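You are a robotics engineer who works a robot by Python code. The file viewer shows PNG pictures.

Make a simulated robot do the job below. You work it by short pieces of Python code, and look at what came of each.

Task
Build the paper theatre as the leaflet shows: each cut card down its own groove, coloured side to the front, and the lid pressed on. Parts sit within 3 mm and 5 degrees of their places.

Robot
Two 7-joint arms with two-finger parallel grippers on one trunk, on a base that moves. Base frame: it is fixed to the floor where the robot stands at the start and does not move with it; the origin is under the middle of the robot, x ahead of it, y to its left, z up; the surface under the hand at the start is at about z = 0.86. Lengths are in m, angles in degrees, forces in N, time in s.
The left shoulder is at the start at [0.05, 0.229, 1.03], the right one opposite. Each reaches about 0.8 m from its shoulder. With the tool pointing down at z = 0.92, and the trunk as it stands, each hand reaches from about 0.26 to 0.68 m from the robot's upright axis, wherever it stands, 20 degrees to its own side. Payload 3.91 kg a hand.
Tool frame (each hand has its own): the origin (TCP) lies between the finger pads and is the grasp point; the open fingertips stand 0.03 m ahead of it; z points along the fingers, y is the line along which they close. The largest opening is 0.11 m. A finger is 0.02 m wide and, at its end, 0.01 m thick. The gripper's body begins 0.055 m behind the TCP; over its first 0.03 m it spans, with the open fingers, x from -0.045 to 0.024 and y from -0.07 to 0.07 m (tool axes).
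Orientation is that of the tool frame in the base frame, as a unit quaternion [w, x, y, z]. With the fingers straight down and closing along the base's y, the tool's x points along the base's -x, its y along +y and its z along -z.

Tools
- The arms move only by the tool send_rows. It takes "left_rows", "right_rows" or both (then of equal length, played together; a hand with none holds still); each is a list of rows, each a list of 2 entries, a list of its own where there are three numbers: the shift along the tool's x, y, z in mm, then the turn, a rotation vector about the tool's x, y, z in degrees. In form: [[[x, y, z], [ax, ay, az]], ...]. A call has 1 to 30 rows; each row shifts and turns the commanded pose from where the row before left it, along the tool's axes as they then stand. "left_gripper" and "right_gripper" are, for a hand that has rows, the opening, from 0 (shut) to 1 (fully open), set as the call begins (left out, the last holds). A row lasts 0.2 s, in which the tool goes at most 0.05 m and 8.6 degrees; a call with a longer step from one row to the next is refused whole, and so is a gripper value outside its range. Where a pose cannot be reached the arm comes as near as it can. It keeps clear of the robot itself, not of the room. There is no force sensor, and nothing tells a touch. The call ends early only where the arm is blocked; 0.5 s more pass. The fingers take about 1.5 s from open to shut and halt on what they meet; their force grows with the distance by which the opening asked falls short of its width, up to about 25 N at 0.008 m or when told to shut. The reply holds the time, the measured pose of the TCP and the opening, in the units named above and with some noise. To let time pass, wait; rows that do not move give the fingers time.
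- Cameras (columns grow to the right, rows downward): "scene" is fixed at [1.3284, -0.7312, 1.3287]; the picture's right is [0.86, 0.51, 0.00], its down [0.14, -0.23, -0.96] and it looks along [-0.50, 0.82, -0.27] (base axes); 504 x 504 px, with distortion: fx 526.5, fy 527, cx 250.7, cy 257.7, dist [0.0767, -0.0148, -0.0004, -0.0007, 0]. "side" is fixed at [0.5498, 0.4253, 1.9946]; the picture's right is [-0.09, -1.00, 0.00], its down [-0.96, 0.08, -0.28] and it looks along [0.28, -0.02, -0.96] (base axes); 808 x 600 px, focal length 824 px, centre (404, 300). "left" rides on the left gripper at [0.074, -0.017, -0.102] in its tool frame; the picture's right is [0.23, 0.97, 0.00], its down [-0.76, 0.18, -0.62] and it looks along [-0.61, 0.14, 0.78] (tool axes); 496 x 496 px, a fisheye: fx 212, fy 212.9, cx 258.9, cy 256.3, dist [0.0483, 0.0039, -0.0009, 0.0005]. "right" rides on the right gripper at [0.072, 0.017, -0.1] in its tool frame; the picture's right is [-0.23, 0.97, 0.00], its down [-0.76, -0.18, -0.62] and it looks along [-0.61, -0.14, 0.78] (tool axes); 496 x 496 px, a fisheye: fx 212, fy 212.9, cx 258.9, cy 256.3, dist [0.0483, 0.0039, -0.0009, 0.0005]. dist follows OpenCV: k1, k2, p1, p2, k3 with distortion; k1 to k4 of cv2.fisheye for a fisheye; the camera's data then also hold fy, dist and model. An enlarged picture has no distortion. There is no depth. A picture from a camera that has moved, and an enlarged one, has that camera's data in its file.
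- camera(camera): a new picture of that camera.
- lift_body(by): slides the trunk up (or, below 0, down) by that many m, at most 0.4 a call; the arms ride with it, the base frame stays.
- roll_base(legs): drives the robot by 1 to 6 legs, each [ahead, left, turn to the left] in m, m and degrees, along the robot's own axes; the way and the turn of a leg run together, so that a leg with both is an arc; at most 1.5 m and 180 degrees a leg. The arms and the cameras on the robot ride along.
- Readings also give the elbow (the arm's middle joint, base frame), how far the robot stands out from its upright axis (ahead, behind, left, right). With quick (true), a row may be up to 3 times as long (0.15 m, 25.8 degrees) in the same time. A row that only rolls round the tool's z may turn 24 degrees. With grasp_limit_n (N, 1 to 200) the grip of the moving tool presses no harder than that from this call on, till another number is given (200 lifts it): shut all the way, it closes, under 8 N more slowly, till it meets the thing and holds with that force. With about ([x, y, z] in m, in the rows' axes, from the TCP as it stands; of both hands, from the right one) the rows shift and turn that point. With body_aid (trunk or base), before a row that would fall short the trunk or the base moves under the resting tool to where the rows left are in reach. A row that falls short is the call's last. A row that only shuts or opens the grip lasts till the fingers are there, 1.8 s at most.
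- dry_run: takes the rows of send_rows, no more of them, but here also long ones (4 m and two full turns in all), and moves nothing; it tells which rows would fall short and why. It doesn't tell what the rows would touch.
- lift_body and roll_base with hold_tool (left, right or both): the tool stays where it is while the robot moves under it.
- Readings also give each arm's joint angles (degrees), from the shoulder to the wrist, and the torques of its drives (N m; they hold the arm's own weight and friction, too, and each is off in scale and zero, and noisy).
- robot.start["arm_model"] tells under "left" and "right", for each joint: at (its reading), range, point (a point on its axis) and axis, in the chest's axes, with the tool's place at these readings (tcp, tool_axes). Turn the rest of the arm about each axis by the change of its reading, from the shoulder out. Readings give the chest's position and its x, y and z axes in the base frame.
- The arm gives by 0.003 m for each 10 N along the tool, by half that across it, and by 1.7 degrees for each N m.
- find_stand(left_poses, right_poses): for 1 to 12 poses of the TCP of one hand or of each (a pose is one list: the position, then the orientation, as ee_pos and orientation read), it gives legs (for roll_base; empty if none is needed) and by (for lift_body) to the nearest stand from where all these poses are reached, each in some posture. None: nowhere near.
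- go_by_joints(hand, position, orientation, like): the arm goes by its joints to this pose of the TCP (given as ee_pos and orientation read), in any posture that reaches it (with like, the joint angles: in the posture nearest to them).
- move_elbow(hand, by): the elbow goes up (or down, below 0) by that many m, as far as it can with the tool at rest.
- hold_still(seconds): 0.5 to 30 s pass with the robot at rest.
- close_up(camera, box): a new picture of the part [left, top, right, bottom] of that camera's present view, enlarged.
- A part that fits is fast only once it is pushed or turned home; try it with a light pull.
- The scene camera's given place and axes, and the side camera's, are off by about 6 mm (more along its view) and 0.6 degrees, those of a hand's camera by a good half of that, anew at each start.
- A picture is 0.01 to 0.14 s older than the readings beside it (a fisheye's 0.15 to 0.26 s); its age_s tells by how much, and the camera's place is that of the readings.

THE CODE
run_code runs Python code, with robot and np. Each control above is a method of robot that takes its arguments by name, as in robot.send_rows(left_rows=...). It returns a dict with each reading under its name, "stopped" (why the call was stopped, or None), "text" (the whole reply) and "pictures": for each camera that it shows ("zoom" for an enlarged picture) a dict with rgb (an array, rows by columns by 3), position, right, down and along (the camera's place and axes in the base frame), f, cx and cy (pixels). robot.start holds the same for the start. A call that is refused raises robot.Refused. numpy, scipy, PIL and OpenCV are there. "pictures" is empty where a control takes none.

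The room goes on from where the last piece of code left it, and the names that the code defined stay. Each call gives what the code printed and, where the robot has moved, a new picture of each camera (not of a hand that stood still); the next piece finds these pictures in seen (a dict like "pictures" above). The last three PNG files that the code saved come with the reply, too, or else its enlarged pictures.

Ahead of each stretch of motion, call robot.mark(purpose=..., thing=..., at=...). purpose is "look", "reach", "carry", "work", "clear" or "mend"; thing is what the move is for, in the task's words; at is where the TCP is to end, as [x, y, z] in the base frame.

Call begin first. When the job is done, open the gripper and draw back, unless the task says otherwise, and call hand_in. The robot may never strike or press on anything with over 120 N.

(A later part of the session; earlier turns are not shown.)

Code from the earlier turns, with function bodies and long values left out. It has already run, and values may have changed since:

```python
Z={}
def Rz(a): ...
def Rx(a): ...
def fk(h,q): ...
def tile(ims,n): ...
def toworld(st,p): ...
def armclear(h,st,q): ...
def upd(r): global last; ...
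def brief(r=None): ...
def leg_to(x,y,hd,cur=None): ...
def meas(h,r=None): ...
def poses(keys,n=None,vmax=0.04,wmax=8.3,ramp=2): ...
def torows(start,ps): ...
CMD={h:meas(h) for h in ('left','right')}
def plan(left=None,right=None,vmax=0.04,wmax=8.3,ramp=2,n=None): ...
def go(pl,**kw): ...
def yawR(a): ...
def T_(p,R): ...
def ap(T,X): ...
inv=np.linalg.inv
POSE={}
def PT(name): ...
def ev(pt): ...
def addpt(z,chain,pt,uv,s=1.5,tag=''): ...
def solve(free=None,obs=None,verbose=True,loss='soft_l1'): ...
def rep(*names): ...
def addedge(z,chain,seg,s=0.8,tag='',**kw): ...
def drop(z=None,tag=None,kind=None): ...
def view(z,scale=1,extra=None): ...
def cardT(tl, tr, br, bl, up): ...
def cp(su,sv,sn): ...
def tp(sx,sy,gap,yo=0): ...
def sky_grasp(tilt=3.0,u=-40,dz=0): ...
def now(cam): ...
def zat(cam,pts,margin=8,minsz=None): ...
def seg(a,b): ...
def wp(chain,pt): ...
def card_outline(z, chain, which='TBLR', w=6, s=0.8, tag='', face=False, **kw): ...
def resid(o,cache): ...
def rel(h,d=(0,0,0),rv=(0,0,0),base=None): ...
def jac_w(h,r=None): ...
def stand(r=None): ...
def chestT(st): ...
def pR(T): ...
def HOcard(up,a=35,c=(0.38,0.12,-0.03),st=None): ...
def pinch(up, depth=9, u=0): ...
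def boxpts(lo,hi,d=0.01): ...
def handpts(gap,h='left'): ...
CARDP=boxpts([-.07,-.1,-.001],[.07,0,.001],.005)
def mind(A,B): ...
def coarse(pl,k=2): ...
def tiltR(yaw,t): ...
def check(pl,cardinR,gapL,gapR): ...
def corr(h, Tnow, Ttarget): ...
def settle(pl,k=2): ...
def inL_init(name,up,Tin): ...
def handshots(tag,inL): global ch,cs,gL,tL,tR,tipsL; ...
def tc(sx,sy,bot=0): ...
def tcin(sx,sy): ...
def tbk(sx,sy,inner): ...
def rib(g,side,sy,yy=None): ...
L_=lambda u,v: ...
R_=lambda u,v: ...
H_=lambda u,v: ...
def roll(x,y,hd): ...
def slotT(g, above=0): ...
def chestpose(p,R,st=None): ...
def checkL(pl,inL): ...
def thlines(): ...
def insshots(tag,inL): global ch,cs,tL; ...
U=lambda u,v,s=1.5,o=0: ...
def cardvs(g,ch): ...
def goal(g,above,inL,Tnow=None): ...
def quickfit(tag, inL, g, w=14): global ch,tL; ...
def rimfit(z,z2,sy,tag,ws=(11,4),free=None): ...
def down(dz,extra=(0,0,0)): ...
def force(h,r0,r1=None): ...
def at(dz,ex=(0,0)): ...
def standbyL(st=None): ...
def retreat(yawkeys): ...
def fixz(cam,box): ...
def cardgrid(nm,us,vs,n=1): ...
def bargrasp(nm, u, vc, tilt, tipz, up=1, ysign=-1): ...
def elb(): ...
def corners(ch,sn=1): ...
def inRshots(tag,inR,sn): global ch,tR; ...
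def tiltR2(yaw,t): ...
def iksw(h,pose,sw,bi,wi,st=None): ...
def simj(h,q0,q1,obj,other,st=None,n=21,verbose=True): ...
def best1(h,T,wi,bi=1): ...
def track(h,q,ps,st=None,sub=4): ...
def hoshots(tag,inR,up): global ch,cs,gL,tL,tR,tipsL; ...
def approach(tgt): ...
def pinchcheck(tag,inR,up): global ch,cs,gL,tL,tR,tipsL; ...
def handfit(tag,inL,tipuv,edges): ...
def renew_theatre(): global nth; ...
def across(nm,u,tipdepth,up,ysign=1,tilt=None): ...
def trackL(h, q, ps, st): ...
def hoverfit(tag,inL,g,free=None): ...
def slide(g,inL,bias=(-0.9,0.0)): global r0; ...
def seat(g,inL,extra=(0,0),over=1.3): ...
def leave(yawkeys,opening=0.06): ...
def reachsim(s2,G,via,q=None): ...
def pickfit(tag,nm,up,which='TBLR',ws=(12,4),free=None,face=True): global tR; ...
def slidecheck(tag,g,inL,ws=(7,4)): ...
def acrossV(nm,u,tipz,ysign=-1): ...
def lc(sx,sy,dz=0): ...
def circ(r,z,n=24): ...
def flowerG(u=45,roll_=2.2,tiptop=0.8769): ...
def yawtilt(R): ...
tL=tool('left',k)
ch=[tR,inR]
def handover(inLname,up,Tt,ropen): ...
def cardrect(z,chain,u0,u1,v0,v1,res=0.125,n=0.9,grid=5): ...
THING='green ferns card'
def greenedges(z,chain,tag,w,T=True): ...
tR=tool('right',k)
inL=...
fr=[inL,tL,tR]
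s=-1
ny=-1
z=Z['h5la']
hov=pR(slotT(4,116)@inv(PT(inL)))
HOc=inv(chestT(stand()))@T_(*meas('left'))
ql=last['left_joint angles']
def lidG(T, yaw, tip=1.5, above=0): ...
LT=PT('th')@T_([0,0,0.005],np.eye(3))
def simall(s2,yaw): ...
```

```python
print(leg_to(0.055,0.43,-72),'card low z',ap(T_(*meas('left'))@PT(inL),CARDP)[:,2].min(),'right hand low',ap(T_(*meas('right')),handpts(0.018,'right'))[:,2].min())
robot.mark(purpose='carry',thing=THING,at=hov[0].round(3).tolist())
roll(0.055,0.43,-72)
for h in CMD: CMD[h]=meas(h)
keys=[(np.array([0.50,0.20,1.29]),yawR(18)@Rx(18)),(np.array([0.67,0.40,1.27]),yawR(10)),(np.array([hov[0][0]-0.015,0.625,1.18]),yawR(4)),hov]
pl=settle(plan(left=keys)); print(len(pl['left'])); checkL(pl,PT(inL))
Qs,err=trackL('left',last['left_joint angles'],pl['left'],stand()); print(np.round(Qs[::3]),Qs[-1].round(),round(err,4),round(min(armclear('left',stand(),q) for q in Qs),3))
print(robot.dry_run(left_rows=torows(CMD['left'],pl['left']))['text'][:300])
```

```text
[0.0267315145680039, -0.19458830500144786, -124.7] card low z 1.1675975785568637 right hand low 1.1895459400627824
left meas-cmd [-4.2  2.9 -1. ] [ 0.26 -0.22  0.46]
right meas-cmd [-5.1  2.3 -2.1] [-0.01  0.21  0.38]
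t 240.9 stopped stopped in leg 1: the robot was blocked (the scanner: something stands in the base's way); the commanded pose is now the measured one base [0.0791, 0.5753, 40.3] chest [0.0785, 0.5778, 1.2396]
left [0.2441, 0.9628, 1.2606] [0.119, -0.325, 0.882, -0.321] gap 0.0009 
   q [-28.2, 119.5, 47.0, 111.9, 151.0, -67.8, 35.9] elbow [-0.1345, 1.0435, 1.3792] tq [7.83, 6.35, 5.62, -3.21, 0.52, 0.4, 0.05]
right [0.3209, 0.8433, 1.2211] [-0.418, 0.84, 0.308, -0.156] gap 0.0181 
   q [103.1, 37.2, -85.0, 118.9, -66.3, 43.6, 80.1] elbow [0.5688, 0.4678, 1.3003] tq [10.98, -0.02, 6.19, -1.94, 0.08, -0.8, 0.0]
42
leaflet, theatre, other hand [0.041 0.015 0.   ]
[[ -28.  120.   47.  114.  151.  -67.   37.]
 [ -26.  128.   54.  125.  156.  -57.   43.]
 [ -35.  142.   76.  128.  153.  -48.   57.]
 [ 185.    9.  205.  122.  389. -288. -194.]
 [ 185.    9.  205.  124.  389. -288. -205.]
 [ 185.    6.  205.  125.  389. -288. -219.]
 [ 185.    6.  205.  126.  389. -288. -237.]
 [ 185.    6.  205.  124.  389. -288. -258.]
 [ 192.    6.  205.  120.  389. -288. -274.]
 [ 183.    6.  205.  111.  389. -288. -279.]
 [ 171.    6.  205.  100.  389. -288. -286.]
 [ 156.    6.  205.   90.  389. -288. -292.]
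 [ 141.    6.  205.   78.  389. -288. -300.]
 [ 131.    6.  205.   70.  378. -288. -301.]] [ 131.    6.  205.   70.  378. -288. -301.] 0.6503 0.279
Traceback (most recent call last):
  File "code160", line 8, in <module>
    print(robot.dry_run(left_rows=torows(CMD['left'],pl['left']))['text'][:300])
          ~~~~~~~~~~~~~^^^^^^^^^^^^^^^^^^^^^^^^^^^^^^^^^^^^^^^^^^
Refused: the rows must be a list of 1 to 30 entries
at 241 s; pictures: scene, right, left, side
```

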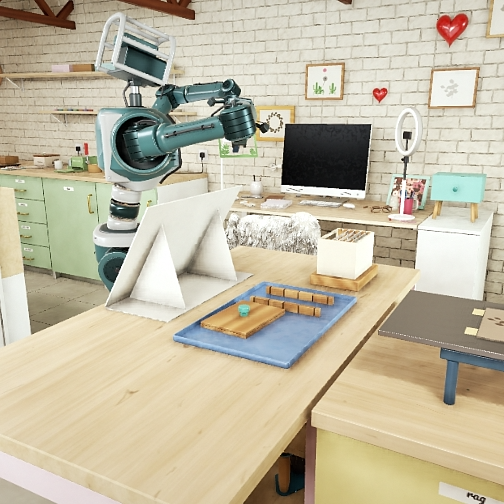

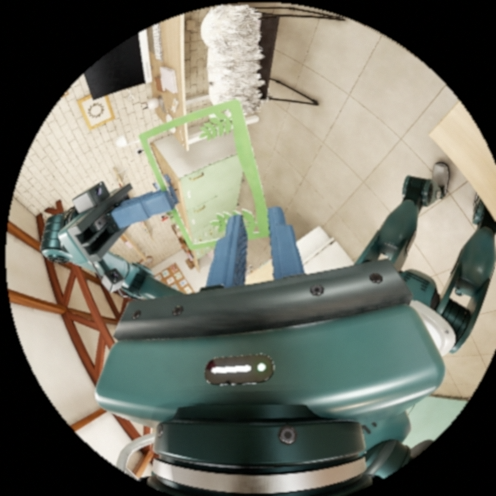

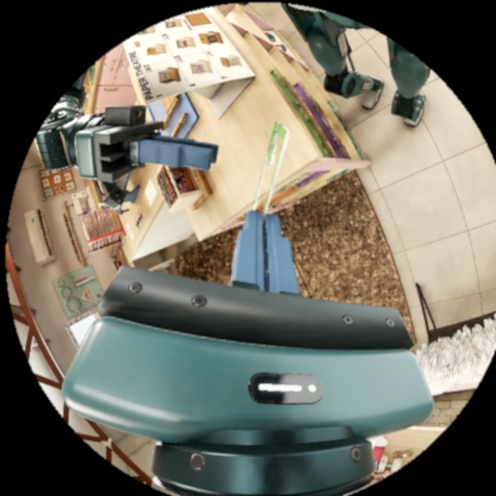

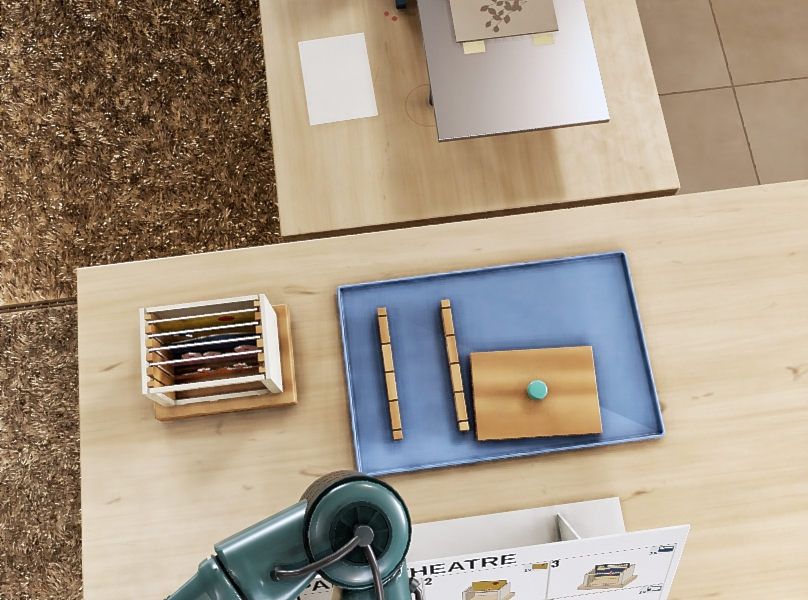

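```python
print(last['text'][600:1400])
def arcpts(cur,leg,n=12):
    out=[]
    for f in np.linspace(0,1,n+1):
        th=np.radians(leg[2])*f; V=np.array([[np.sin(th),-(1-np.cos(th))],[1-np.cos(th),np.sin(th)]])/np.radians(leg[2])
        d=Rz(cur[2])[:2,:2]@V@np.array(leg[:2]); out.append([cur[0]+d[0],cur[1]+d[1],cur[2]+np.degrees(th)])
    return np.array(out)
cur=last['robot x, y, heading']; w1=(0.012,0.535,-15); w2=(0.055,0.43,-72)
legs=[leg_to(*w1),leg_to(*w2,cur=w1)]
A=np.vstack([arcpts(cur,legs[0],6),arcpts(w1,legs[1],6)]); print(A.round(3))
assert A[1:,0].max()<0.073
robot.mark(purpose='mend',thing=THING,at=hov[0].round(3).tolist())
r=upd(robot.roll_base(legs=legs)); brief()
for h in CMD: CMD[h]=meas(h)
```

```text
, up): [-0.459, 0.044]
robot x, y, heading: [0.0791, 0.5753, 40.3]
stands out: [0.458, 0.295, 0.564, 0.46]
chest position: [0.0785, 0.5778, 1.2396]
chest axes: [[0.7606, 0.6492, 0.0], [-0.6492, 0.7606, 0.0], [0.0, 0.0, 1.0]]
stopped in leg 1: the robot was blocked (the scanner: something stands in the base's way); the commanded pose is now the measured one
[[  0.079   0.575  40.3  ]
 [  0.071   0.564  31.083]
 [  0.062   0.555  21.867]
 [  0.051   0.547  12.65 ]
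 [  0.038   0.541   3.433]
 [  0.025   0.537  -5.783]
 [  0.012   0.535 -15.   ]
 [  0.012   0.535 -15.   ]
 [  0.026   0.521 -24.5  ]
 [  0.038   0.506 -34.   ]
 [  0.047   0.488 -43.5  ]
 [  0.053   0.469 -53.   ]
 [  0.056   0.45  -62.5  ]
 [  0.055   0.43  -72.   ]]
t 246.5 stopped None base [0.0599, 0.4339, -69.7] chest [0.0606, 0.4322, 1.2388]
left [0.3636, 0.1449, 1.2619] [-0.196, 0.537, 0.771, -0.281] gap 0.0009 
   q [-28.2, 119.5, 47.0, 112.0, 151.0, -67.8, 35.9] elbow [0.5706, 0.4727, 1.379] tq [7.76, 5.74, 5.48, -3.19, 0.51, 0.41, 0.05]
right [0.226, 0.1137, 1.2238] [-0.367, 0.733, -0.513, 0.254] gap 0.0181 
   q [103.1, 37.2, -85.0, 118.9, -66.3, 43.6, 80.1] elbow [-0.2116, 0.0138, 1.3011] tq [11.1, -0.46, 6.26, -2.0, 0.14, -0.78, -0.02]
at 246 s; pictures: scene, right, left, side
```

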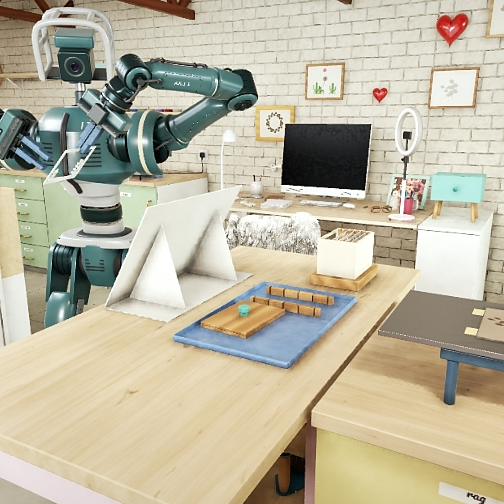

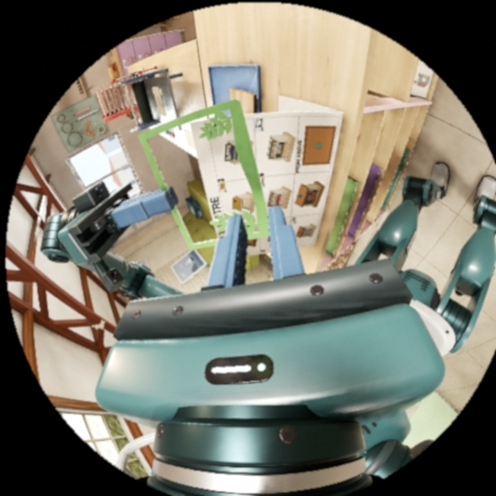

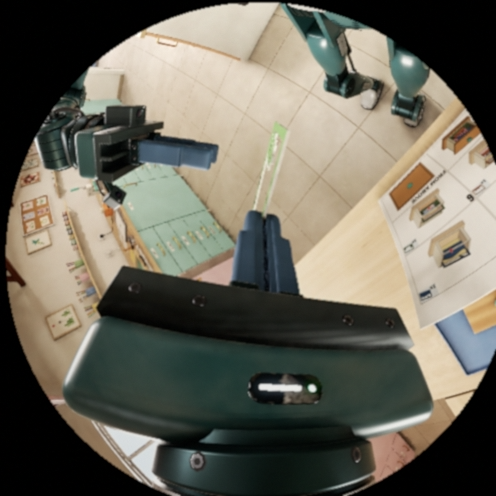

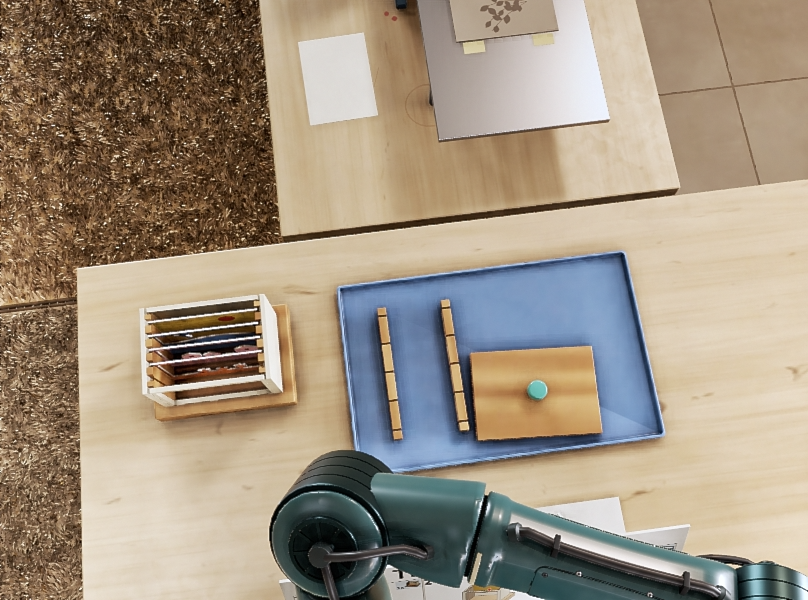

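```python
keys=[(np.array([0.50,0.19,1.295]),yawR(18)@Rx(18)),(np.array([0.67,0.40,1.275]),yawR(10)),(np.array([hov[0][0]-0.015,0.625,1.18]),yawR(4)),hov]
pl=settle(plan(left=keys)); print(len(pl['left'])); checkL(pl,PT(inL))
Qs,err=trackL('left',last['left_joint angles'],pl['left'],stand()); print(np.round(Qs[::3]),Qs[-1].round(),round(err,4),round(min(armclear('left',stand(),q) for q in Qs),3))
print(robot.dry_run(left_rows=torows(CMD['left'],pl['left']))['text'][:300])
```

```text
23
leaflet, theatre, other hand [0.048 0.015 0.063]
[[ -27.  119.   47.  110.  150.  -71.   36.]
 [ -21.  119.   44.   98.  141.  -93.   29.]
 [ -11.  110.   38.   94.  126. -110.   17.]
 [  28.  115.   -7.   94.  120. -110.   -6.]
 [  50.  122.  -34.   91.  111. -109.  -28.]
 [  62.  127.  -53.   84.  106. -105.  -50.]
 [  69.  128.  -69.   72.  101.  -98.  -70.]
 [  72.  127.  -76.   69.  100.  -94.  -75.]] [ 72. 127. -76.  69. 100. -94. -75.] 0.0 0.099
every row is in reach
at 246 s; pictures: scene, side
```

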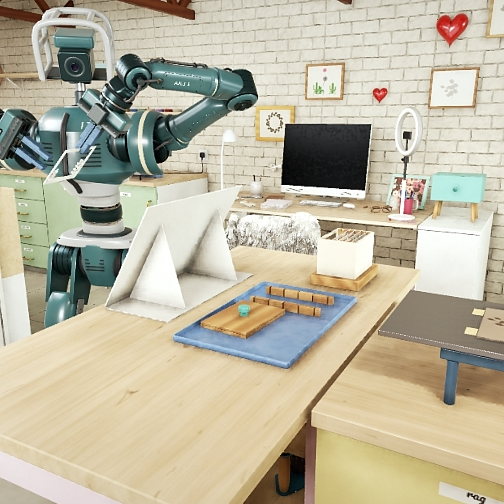

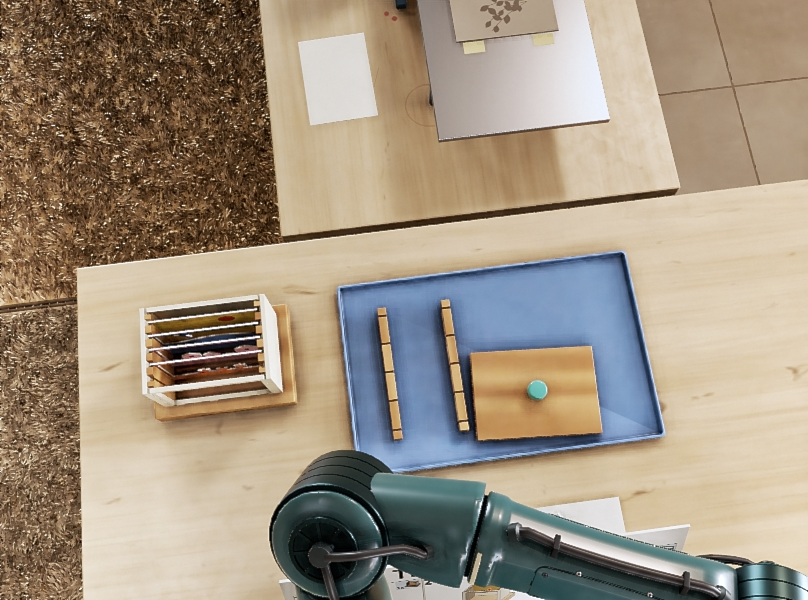

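```python
def elbz(h,q): return toworld(stand(),fk(h,q)[2])[3].round(3)
for t1,t2,z1,z2 in ((18,0,1.295,1.275),(32,20,1.285,1.27),(36,28,1.275,1.27),(36,15,1.275,1.25)):
    keys=[(np.array([0.52,0.19,z1]),yawR(18)@Rx(t1)),(np.array([0.69,0.40,z2]),yawR(10)@Rx(t2)),(np.array([hov[0][0]-0.01,0.625,1.18]),yawR(4)@Rx(t2/6)),hov]
    pl=settle(plan(left=keys)); checkL(pl,PT(inL))
    Qs,err=trackL('left',last['left_joint angles'],pl['left'],stand()); print(t1,t2,len(Qs),Qs[:,5].min().round(),Qs[:,1].max().round(),Qs[-1].round(),elbz('left',Qs[-1]),round(err,4),round(min(armclear('left',stand(),q) for q in Qs),3))
```

```text
leaflet, theatre, other hand [0.05  0.015 0.062]
18 0 24 -110.0 128.0 [ 72. 127. -76.  69. 101. -93. -75.] [0.478 0.707 1.298] 0.0 0.1
leaflet, theatre, other hand [0.049 0.015 0.062]
32 20 24 -110.0 129.0 [ 60. 129. -78.  69. 112. -86. -77.] [0.477 0.697 1.332] 0.0 0.09
leaflet, theatre, other hand [0.046 0.015 0.063]
36 28 23 -110.0 131.0 [ 49. 130. -80.  69. 123. -79. -80.] [0.478 0.68  1.363] 0.0 0.08
leaflet, theatre, other hand [0.035 0.015 0.063]
36 15 23 -110.0 128.0 [ 66. 128. -77.  69. 107. -89. -76.] [0.477 0.702 1.316] 0.0 0.08
at 246 s; pictures: none, as the robot has not moved
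```

```python
t1,t2,z1,z2=35,26,1.28,1.272
keys=[(np.array([0.52,0.19,z1]),yawR(18)@Rx(t1)),(np.array([0.69,0.40,z2]),yawR(10)@Rx(t2)),(np.array([hov[0][0]-0.01,0.625,1.18]),yawR(4)@Rx(t2/6)),hov]
pl=settle(plan(left=keys)); checkL(pl,PT(inL))
assert 'every row is in reach' in robot.dry_run(left_rows=torows(CMD['left'],pl['left']))['text']
robot.mark(purpose='carry',thing=THING,at=hov[0].round(3).tolist())
go(pl); brief()
insshots('i5',inL)
```

```text
leaflet, theatre, other hand [0.048 0.015 0.062]
left meas-cmd mm [-0.7  0.4 -3. ] deg [-0.05  0.15  0.11]
t 251.7 stopped None base [0.0599, 0.4338, -69.7] chest [0.0601, 0.433, 1.2395]
left [0.7735, 0.6588, 1.1242] [0.0, 0.692, 0.722, -0.004] gap 0.0009 
   q [58.1, 129.2, -79.0, 69.2, 113.8, -84.1, -77.2] elbow [0.4782, 0.6932, 1.3366] tq [-3.81, 7.8, 5.11, -2.52, -0.04, 0.09, 0.06]
right [0.226, 0.1138, 1.2239] [-0.367, 0.733, -0.513, 0.254] gap 0.0181 
   q [103.1, 37.2, -85.1, 118.9, -66.4, 43.6, 80.1] elbow [-0.2116, 0.0138, 1.3011] tq [11.31, -0.29, 6.22, -1.79, 0.11, -0.8, 0.0]
at 252 s; pictures: scene, left, side, a.png, b.png, c.png
```

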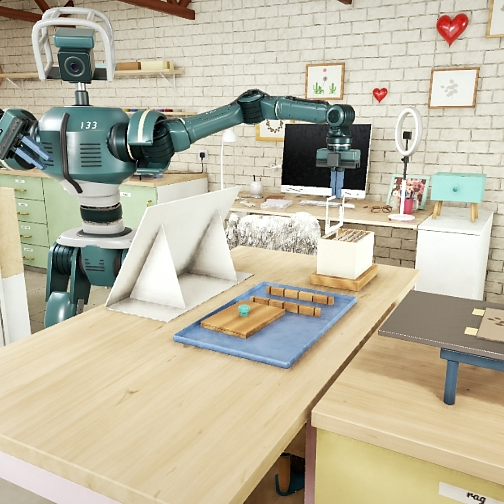

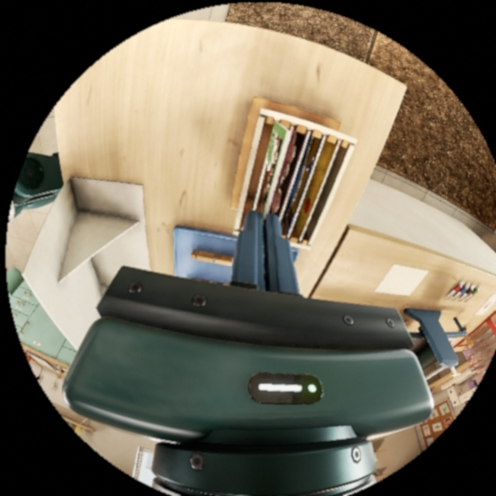

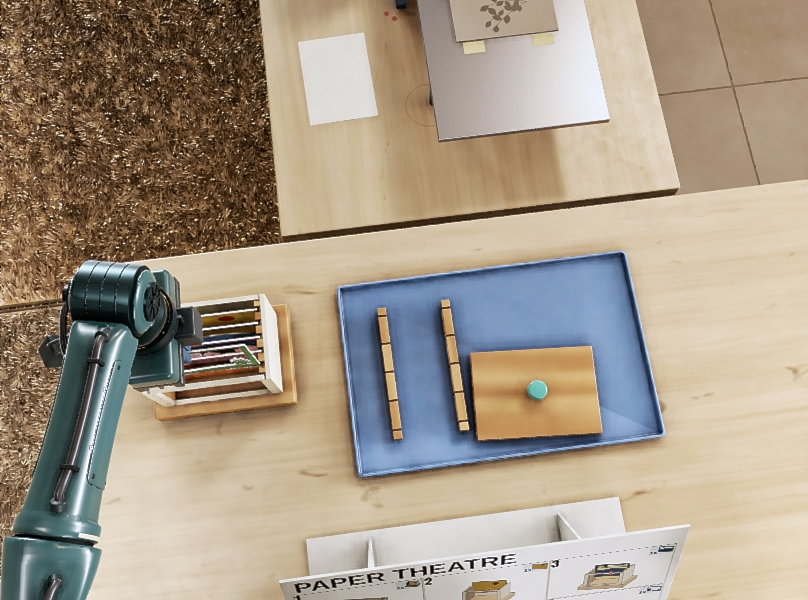

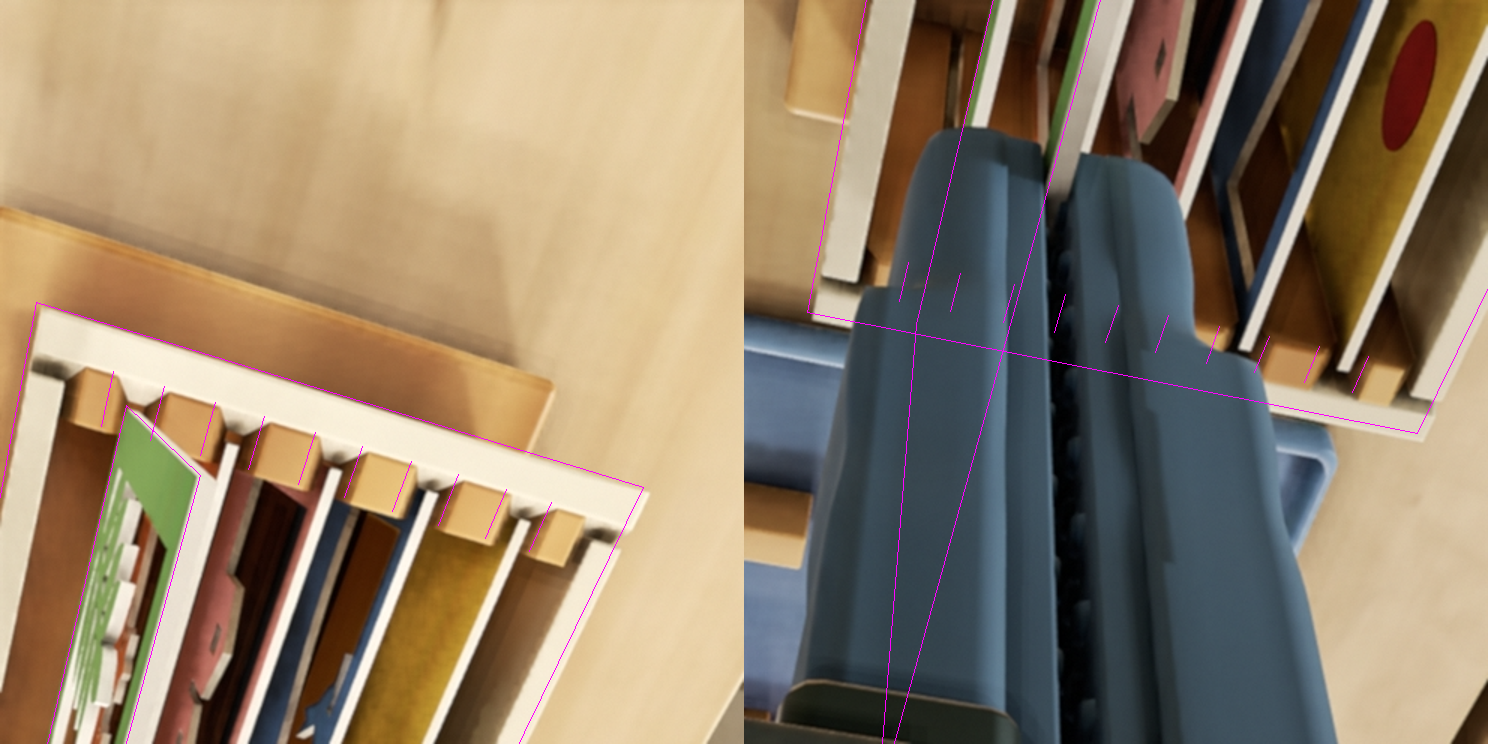

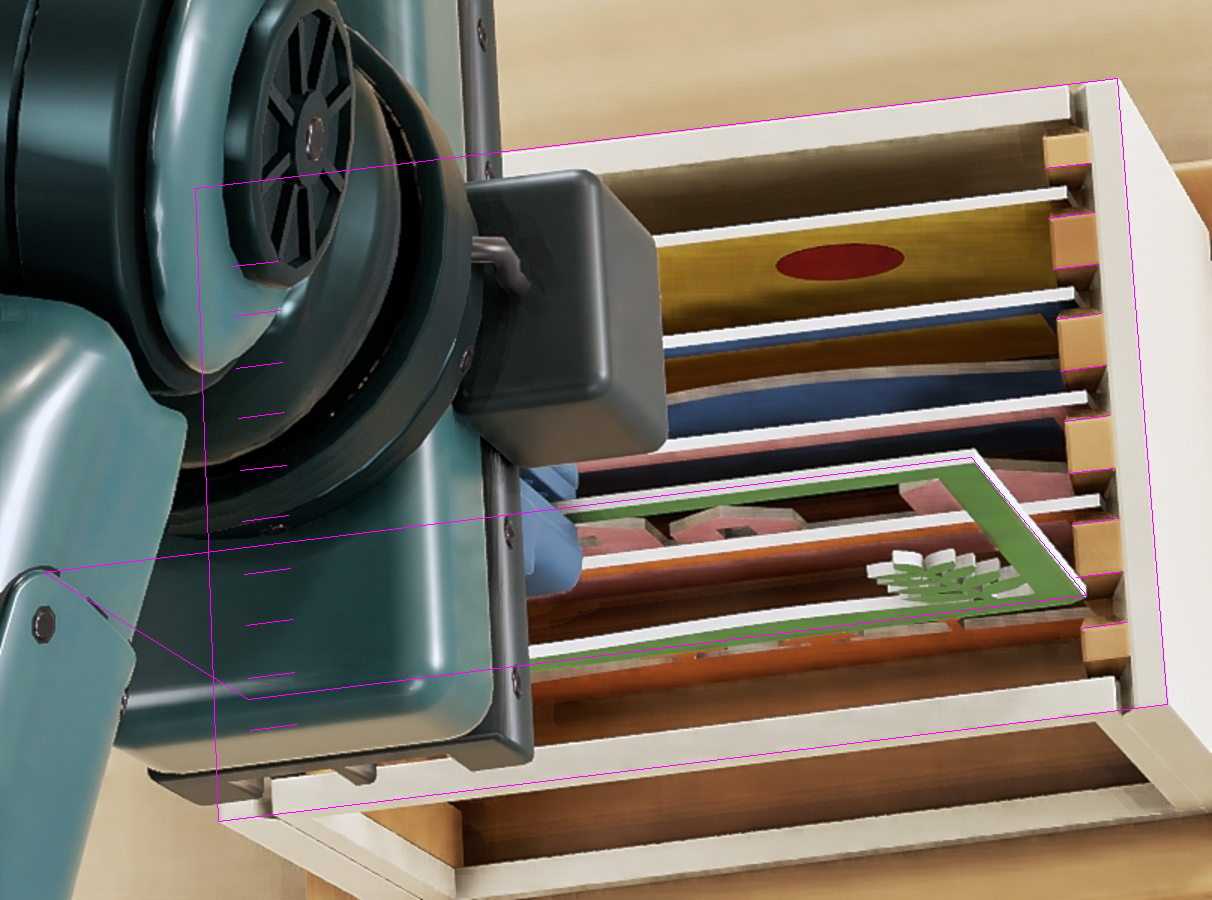

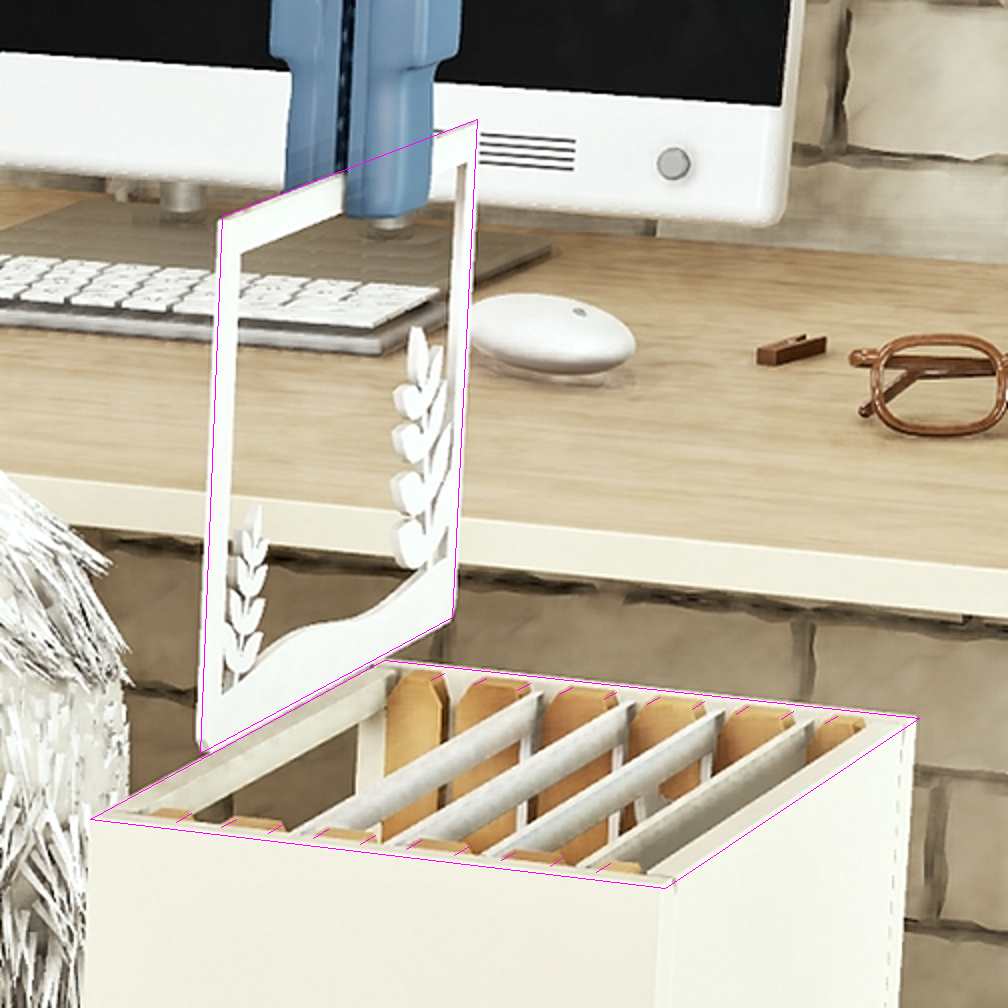

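```python
def hoverfit5(tag,inL,g):
    POSE[tL]['s'][:3]=1.6; sy=1; s=-1; ny=-1; fr=[tL,inL]
    for w in (7,4):
        drop(tag=tag); z=Z[tag+'ln']
        addedge(z,['th'],seg(tc(1,sy),tc(-1,sy)),w=w,tag=tag+' near',chan=[0,0,1])
        addedge(z,['th'],seg(tc(-1,sy),tc(-1,-sy)),w=w,t0=0.08,t1=0.6,tag=tag+' front',chan=[0,0,1])
        addedge(z,['th'],seg(tc(1,sy),tc(1,-sy)),w=w,t0=0.08,t1=0.6,tag=tag+' back',chan=[0,0,1])
        z=Z[tag+'lf']
        addedge(z,['th'],seg(tc(1,-sy),tc(-1,-sy)),w=w,t0=0.03,t1=0.2,tag=tag+' far',chan=[0,0,1]); addedge(z,['th'],seg(tc(-1,-sy),tc(-1,sy)),w=w,t0=0.08,t1=0.25,tag=tag+' far2',chan=[0,0,1])
        if w==4:
            z=Z[tag+'sd']; addedge(z,ch,seg(cp(1,1,1),cp(-1,1,1)),w=5,t0=0.05,t1=0.6,tag=tag+' sdB',chan=[-1,1,0]); addedge(z,ch,seg(cp(1,0,1),cp(1,1,1)),w=4,tag=tag+' sdR',chan=[0,0,1]); addedge(z,ch,seg(cp(1,0,1),cp(-1,0,1)),w=3,t0=0.02,t1=0.35,tag=tag+' sdT',chan=[0,0,1])
            card_outline(Z[tag+'sc'],ch,'LR',w=3,tag=tag+' sc')
            addedge(Z[tag+'ln'],ch,seg(cp(s,0,-ny),cp(-s,0,-ny)),w=3,t0=0.03,t1=0.2,tag=tag+' T',chan=[0,0,1],s=1.2)
        solve(free=fr if w==4 else [tL],verbose=(w==4))
    rep(tL,inL); T=cardvs(g,ch); print('true-cmd now',(PT(tL)[:3,3]-CMD['left'][0])*1e3)
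    ex=thlines(); tile([view(Z[tag+'ln'],1.3,extra=ex),view(Z[tag+'lf'],1.3,extra=ex),view(Z[tag+'sc'],1.28)],3).save('a.png'); view(Z[tag+'sd'],1.2).save('b.png')
hoverfit5('i5',inL,4)
```

```text
rms 0.69 n 20
left@82 x [-0.34 -0.56  1.19  0.1   0.24 -0.07] sd [0.24 0.19 0.3  0.08 0.1  0.07] pos [0.773  0.6584 1.123 ]
green_inL x [-0.92 -0.98  0.03  0.16 -0.1  -0.23] sd [0.06 0.16 0.1  0.06 0.09 0.09] pos [-0.0018 -0.      0.0219]
card vs seat: bottom corners (u,v,n) mm [[-70.14, 112.04, 2.03], [69.26, 111.66, 1.58]] rot [-0.27  0.19 -0.16]
true-cmd now [-1.2251  0.0399 -4.1676]
at 252 s; pictures: a.png, b.png
```

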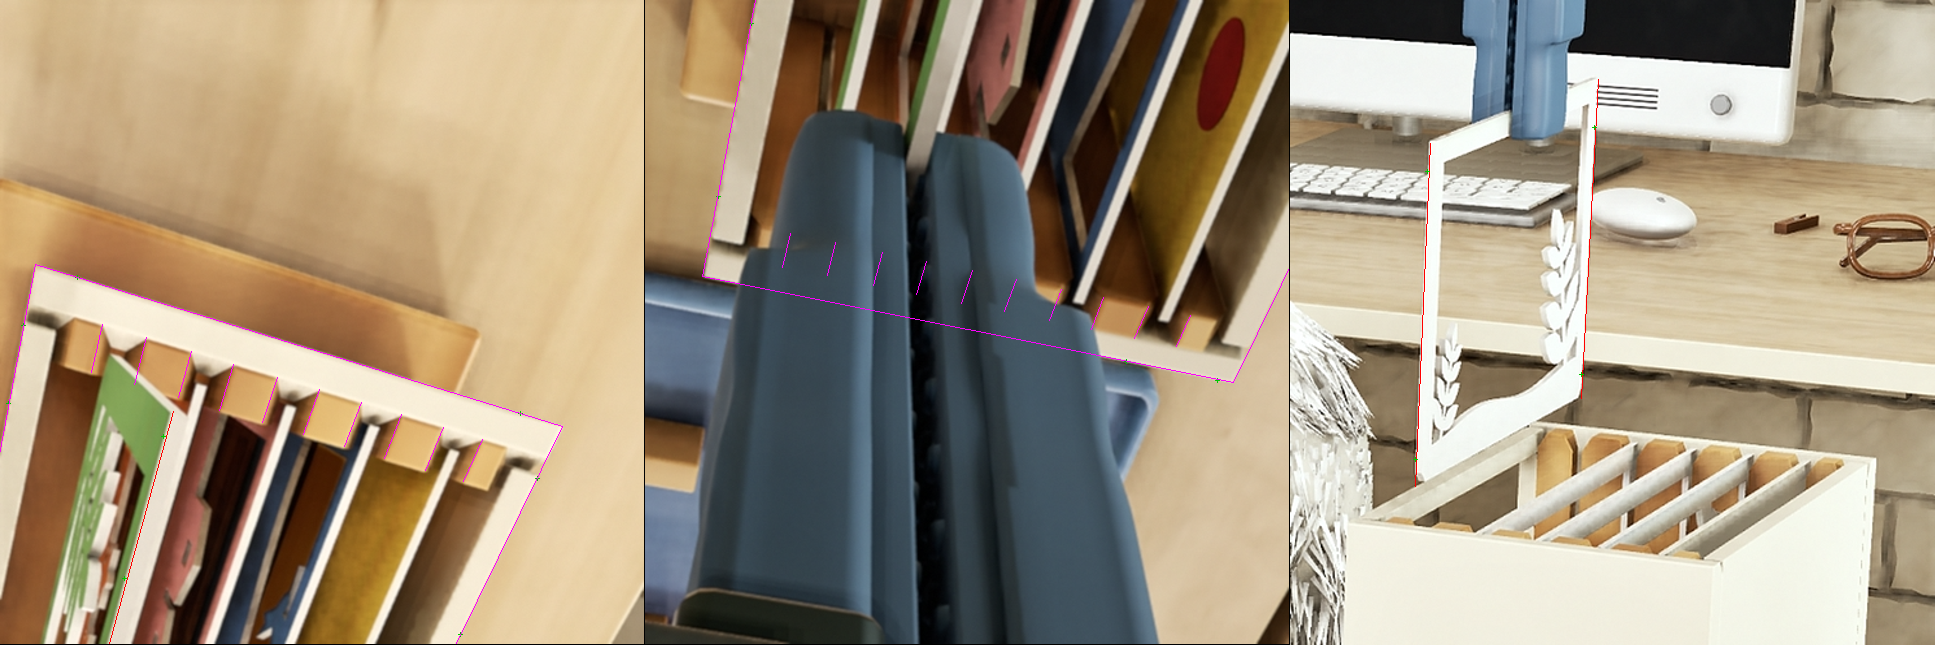

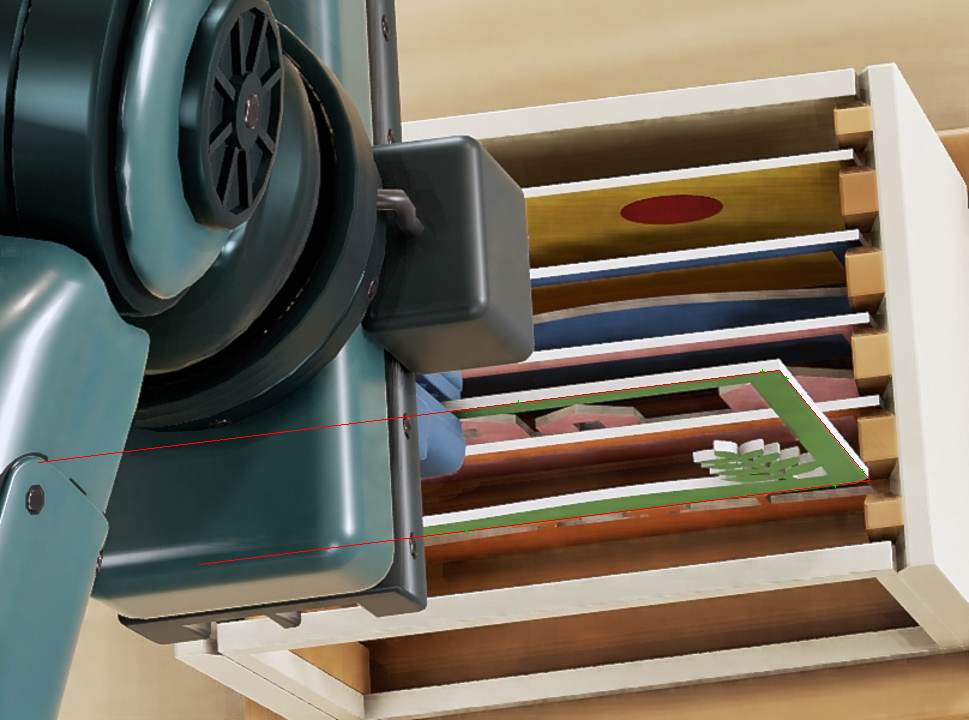

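```python
slide(4,inL,bias=(-0.3,0))
slidecheck('s5',4,inL)
```

```text
left meas-cmd mm [-0.5 -0.3 -1.2] deg [0.03 0.02 0.05]
t 254.8 stopped None base [0.0599, 0.4338, -69.7] chest [0.0598, 0.4329, 1.2395]
left [0.775, 0.6577, 1.0271] [0.003, 0.693, 0.72, -0.002] gap 0.001 
   q [66.4, 125.0, -95.1, 70.6, 112.2, -71.8, -76.7] elbow [0.49, 0.6949, 1.3016] tq [-3.89, 5.87, 5.5, -3.12, -0.19, 0.52, 0.06]
right [0.2257, 0.1138, 1.2239] [-0.367, 0.733, -0.513, 0.254] gap 0.0181 
   q [103.1, 37.2, -85.1, 118.9, -66.4, 43.6, 80.1] elbow [-0.2116, 0.0138, 1.3011] tq [11.0, -0.2, 6.24, -1.92, 0.09, -0.8, 0.01]
(array([-2.6, -0.1,  1.6]), array([-0.08, -1.93,  0.39, -0.6 , -0.15,  0.43,  0.  ]))
rms 0.23 n 6
card vs seat: bottom corners (u,v,n) mm [[-68.99, 14.75, -0.95], [70.41, 15.2, -0.89]] rot [ 0.22 -0.02  0.18]
top centre [ 0.39 14.97 -0.54] true-cmd now [-0.8919  0.0637 -2.2064]
at 255 s; pictures: scene, left, side, a.png
```

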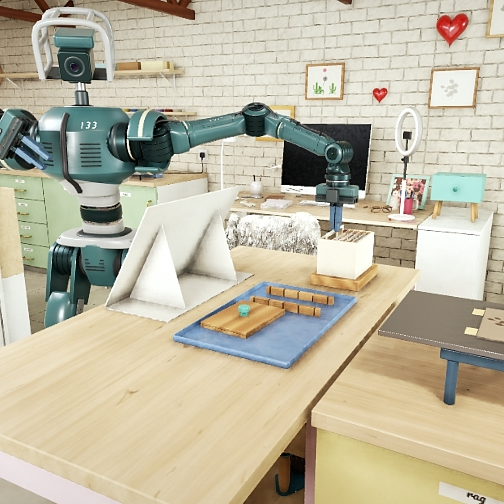

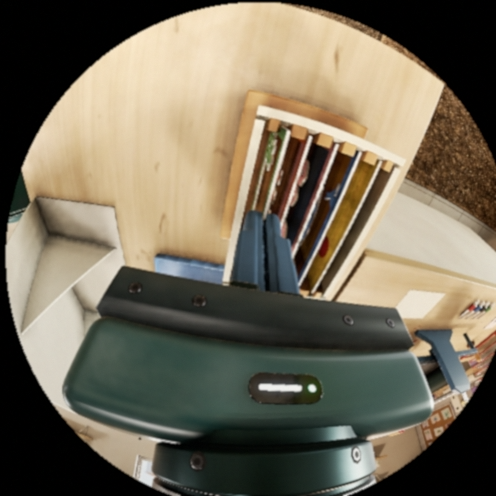

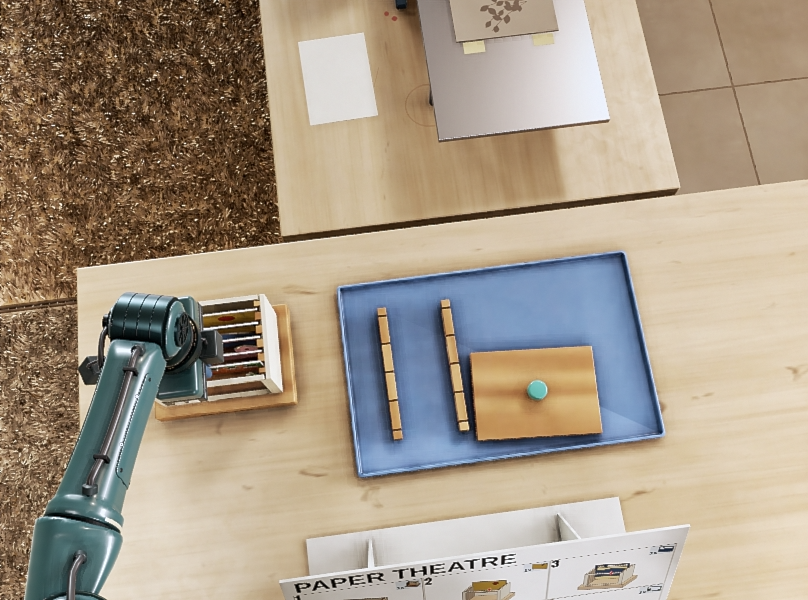

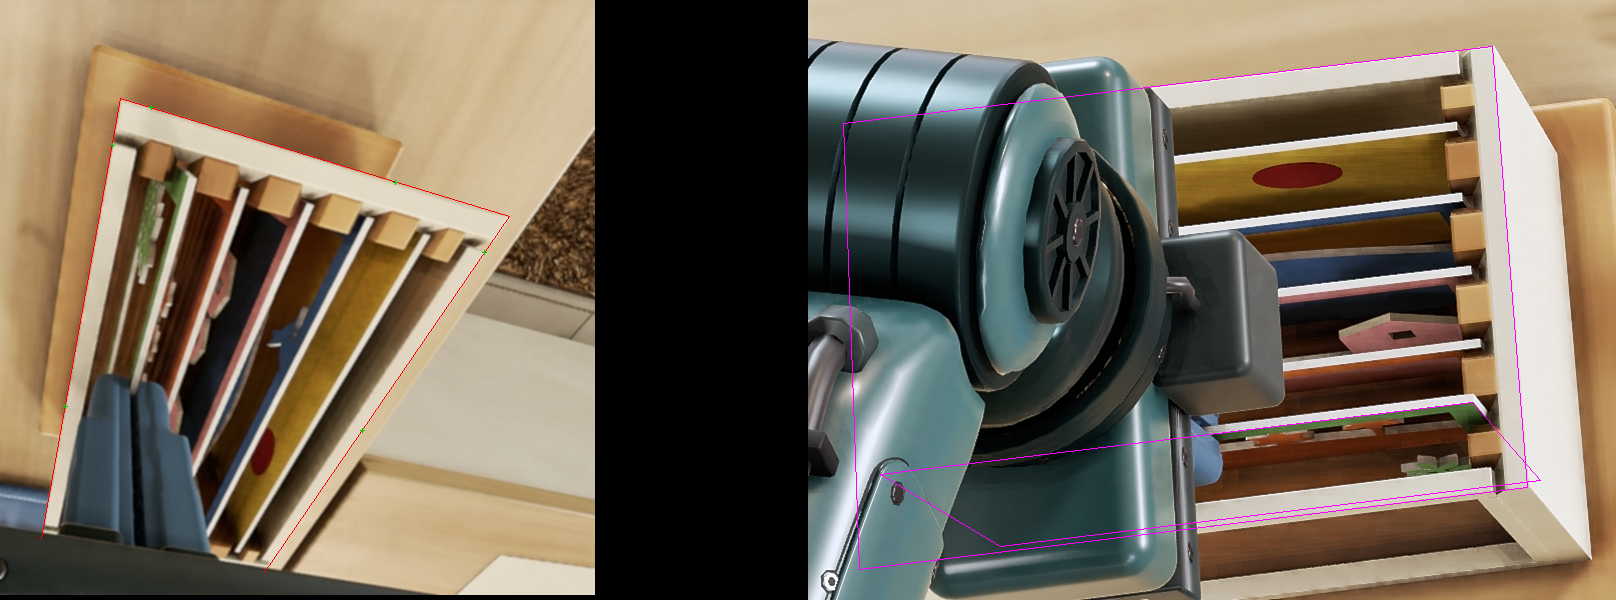

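```python
seat(4,inL,extra=(-0.15,0),over=1.3)
slidecheck('t5',4,inL)
c=[wp([tL],tp(sx,sy,1,yo)) for sx in(1,-1) for sy in(1,-1) for yo in (0,10)]
Z['t5c']=zat('scene',c,14); view(Z['t5c'],1.6).save('b.png')
```

```text
left meas-cmd mm [-0.  -0.6 -1.1] deg [ 0.03 -0.3   0.13]
(array([0.2, 0.1, 1.4]), array([-0.15, -1.35, -0.13,  0.12, -0.03, -0.08,  0.01])) (array([ 2.8,  0.2, -0.2]), array([-0.07,  0.58, -0.52,  0.72,  0.12, -0.51,  0.01]))
rms 0.13 n 6
card vs seat: bottom corners (u,v,n) mm [[-69.01, -0.93, -1.43], [70.39, -0.49, -1.44]] rot [0.55 0.01 0.18]
top centre [ 0.37 -0.71 -0.48] true-cmd now [-0.3727 -0.2947 -1.6201]
at 256 s; pictures: scene, left, side, a.png, b.png
```

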